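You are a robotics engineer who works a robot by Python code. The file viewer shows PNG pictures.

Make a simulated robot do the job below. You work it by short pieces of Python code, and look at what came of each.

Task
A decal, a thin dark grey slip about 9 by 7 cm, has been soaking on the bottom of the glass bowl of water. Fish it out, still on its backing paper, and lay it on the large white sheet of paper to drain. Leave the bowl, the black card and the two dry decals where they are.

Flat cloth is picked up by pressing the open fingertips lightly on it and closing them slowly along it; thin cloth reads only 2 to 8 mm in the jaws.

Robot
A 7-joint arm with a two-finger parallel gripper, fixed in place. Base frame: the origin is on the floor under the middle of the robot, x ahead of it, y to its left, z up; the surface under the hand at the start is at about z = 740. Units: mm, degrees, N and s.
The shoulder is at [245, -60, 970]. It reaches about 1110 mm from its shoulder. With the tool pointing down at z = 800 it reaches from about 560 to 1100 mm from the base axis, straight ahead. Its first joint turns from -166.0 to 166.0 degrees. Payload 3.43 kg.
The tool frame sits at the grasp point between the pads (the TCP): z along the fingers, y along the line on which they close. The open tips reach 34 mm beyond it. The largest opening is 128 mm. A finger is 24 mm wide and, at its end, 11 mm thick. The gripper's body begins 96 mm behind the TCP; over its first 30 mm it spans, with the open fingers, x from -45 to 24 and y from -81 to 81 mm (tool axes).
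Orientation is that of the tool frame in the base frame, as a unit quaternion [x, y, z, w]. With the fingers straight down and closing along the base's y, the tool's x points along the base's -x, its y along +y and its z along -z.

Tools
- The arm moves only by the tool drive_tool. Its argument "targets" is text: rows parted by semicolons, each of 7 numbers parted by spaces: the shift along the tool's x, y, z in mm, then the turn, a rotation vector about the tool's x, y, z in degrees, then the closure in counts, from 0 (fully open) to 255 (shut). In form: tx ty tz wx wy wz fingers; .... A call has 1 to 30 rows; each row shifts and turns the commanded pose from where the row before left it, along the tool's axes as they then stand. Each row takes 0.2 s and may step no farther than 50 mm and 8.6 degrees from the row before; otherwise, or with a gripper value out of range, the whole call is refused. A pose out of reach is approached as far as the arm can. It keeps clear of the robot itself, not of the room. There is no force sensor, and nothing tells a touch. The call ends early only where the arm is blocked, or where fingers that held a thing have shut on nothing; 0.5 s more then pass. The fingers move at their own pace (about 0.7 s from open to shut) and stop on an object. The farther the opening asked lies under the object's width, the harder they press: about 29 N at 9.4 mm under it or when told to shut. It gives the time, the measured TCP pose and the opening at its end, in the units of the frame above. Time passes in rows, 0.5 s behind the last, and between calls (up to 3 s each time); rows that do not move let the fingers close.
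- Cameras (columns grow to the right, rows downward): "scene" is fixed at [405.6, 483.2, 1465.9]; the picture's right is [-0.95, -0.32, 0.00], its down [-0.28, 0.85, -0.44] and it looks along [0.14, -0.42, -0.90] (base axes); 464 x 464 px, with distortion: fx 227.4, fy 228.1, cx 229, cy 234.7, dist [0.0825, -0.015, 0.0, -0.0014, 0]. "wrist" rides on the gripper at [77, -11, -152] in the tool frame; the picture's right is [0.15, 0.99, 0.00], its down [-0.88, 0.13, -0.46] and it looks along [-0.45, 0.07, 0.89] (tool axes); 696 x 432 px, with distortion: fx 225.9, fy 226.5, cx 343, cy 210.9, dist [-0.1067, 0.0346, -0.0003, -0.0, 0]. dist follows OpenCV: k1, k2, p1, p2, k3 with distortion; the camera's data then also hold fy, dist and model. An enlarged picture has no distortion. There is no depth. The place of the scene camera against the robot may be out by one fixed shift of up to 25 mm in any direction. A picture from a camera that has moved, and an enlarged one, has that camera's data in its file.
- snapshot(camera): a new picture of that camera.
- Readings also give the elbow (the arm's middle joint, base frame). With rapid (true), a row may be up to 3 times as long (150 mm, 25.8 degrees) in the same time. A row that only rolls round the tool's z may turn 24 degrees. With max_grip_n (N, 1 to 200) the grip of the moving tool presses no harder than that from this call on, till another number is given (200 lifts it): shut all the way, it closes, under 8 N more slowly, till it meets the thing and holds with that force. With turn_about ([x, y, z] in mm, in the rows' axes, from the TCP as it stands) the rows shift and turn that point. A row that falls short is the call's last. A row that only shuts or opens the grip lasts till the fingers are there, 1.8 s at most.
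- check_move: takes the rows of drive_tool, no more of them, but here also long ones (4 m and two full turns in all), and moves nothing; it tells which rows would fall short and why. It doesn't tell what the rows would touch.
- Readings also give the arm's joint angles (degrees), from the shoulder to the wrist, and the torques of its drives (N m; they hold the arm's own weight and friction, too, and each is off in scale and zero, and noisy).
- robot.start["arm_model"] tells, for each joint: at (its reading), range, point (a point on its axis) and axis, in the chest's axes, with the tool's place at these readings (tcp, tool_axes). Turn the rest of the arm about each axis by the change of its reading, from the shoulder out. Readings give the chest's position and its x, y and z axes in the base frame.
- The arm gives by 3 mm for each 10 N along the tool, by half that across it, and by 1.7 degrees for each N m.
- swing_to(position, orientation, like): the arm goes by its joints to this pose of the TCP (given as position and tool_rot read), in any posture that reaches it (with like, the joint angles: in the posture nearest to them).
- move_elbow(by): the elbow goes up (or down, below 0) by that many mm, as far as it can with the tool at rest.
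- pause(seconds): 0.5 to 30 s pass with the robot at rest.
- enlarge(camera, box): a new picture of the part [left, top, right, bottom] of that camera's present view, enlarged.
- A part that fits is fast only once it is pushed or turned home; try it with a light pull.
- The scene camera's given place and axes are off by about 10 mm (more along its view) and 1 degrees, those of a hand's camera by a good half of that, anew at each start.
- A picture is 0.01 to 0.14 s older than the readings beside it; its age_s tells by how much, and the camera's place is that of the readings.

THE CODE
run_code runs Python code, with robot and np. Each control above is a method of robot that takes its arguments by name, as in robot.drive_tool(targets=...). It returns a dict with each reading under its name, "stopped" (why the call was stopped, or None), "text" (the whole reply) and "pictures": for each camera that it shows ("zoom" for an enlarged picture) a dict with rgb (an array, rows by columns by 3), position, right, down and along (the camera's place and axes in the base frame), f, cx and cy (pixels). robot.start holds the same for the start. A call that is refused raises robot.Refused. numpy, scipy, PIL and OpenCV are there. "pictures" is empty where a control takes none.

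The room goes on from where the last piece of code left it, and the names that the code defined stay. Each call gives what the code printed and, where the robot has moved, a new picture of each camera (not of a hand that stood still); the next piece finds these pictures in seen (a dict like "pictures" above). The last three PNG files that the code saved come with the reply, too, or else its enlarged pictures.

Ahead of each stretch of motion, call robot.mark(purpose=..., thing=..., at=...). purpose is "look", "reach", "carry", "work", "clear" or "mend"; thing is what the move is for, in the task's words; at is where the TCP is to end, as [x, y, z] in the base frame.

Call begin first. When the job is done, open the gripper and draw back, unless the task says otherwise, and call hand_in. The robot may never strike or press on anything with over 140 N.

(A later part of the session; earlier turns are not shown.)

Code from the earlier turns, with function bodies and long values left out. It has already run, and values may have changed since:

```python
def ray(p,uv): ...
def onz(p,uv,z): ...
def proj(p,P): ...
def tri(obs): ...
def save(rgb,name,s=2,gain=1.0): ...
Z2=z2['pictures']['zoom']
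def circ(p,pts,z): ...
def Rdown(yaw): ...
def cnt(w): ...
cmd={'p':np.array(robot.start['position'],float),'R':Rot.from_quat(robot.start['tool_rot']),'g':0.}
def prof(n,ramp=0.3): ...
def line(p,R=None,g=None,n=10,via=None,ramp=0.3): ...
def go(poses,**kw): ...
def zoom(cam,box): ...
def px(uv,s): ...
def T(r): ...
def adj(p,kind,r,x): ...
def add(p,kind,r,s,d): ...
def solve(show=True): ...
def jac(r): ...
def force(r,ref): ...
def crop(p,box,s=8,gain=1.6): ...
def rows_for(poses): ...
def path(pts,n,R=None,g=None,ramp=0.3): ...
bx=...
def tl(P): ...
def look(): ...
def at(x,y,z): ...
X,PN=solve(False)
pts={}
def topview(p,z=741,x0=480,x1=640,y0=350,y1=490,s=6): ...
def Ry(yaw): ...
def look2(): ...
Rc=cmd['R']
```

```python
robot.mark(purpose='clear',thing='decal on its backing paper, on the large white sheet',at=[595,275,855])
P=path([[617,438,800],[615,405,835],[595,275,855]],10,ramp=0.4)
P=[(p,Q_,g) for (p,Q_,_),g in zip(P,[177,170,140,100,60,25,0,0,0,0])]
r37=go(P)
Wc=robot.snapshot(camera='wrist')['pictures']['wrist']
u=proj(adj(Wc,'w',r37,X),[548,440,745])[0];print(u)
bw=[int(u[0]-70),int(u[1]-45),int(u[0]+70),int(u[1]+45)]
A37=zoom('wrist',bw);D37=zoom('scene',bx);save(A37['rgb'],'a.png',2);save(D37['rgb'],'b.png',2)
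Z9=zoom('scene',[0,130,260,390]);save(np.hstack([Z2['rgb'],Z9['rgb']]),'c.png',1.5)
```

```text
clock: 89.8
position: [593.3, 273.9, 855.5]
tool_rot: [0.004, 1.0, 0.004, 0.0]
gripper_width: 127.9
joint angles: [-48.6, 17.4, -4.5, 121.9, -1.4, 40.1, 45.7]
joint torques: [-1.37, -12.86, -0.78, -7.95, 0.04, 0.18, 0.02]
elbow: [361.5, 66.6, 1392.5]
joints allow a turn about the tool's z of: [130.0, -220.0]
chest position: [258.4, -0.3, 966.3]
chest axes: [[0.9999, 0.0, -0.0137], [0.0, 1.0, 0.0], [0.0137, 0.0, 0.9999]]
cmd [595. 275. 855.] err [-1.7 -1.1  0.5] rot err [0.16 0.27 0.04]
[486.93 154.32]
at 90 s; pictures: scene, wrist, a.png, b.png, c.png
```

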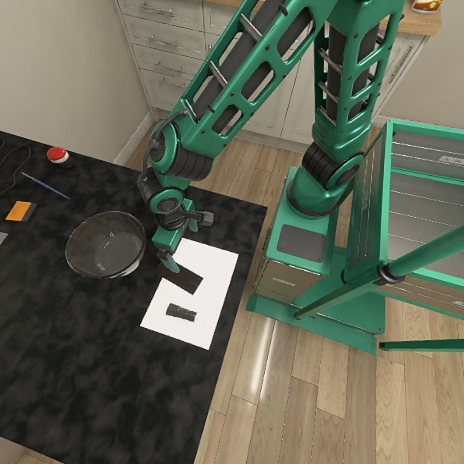

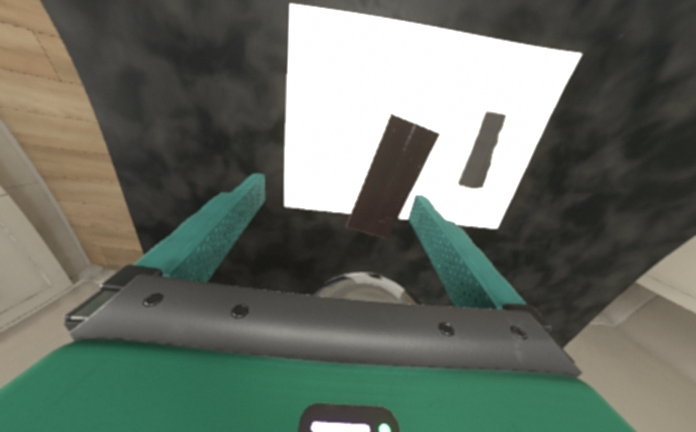

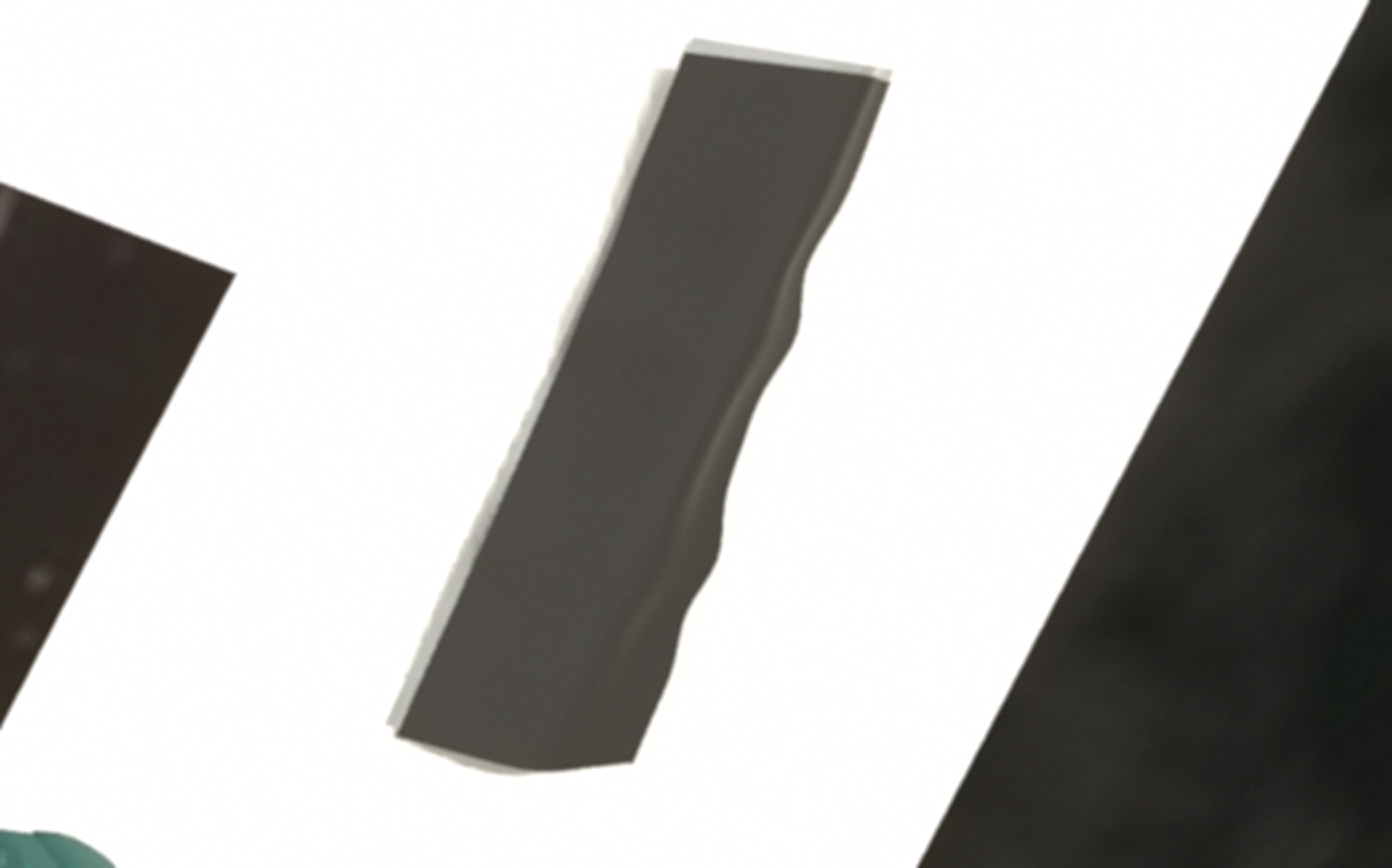

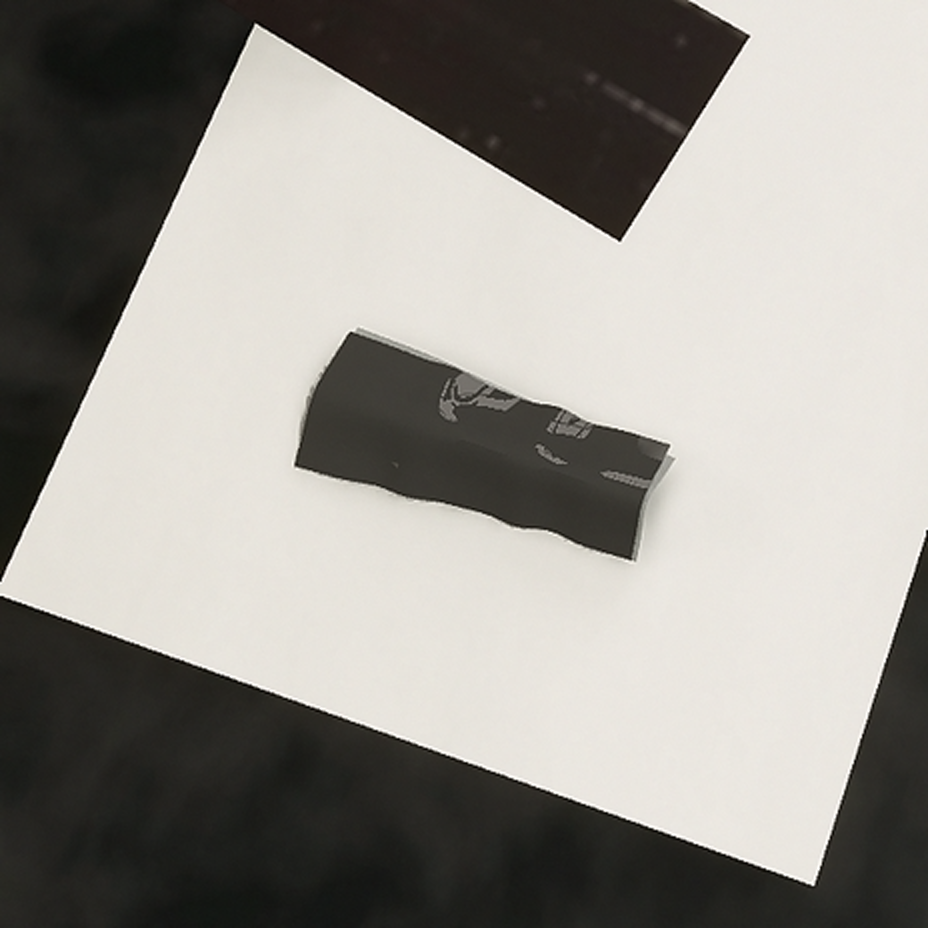

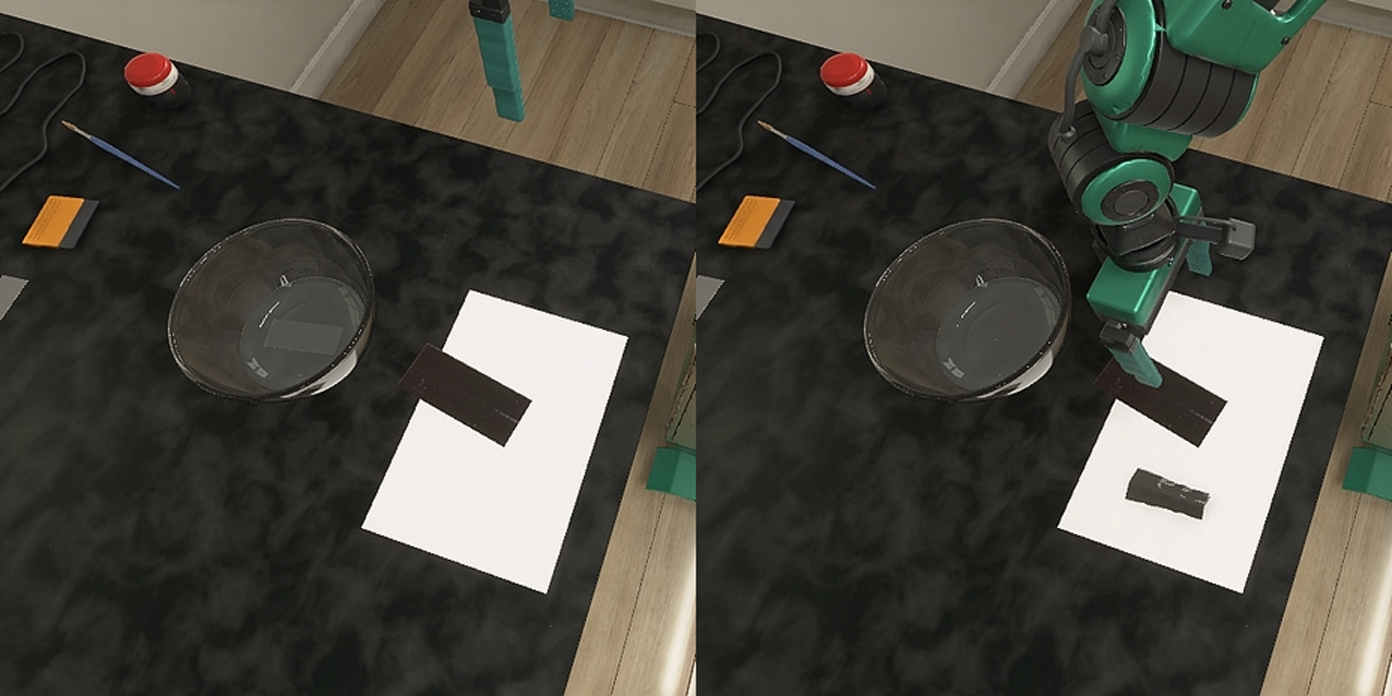

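```python
Aa=adj(A37,'w',r37,X);Dd=adj(D37,'s',None,X)
for n,u,v in [('card c3',(236,273),(620,241)),('b nearL',(694,38),(675,459)),('f nearL',(684,52),(670,445)),('b nearR',(893,70),(636,561)),('f nearR',(890,83),(633,560)),('b farL',(386,723),(358,327)),('f farL',(395,736),(350,332)),('f farR',(633,762),(295,466)),('f near ridge',(872,80),(644,497)),('f far ridge',(555,772),(310,400))]:
    p,e=tri([(Aa,px(u,2)),(Dd,px(v,2))]);print(n,p,round(e[0],2))
print('card corner at start',pts['card c3'])
```

```text
card c3 [535.78 381.45 735.44] 0.68
b nearL [502.71 426.94 736.17] 0.63
f nearL [504.54 424.48 739.3 ] 0.7
b nearR [502.95 452.11 736.57] 0.65
f nearR [504.04 452.21 736.7 ] 0.32
b farL [590.86 422.14 734.97] 0.65
f farL [592.33 423.92 735.23] 0.52
f farR [591.42 457.83 736.6 ] 0.55
f near ridge [504.6  438.89 752.07] 0.16
f far ridge [592.42 442.74 743.41] 0.73
card corner at start [534.17 380.75 738.67]
at 90 s; pictures: none, as the robot has not moved
```

Request:
hand_in()

```text
Handed in.
```

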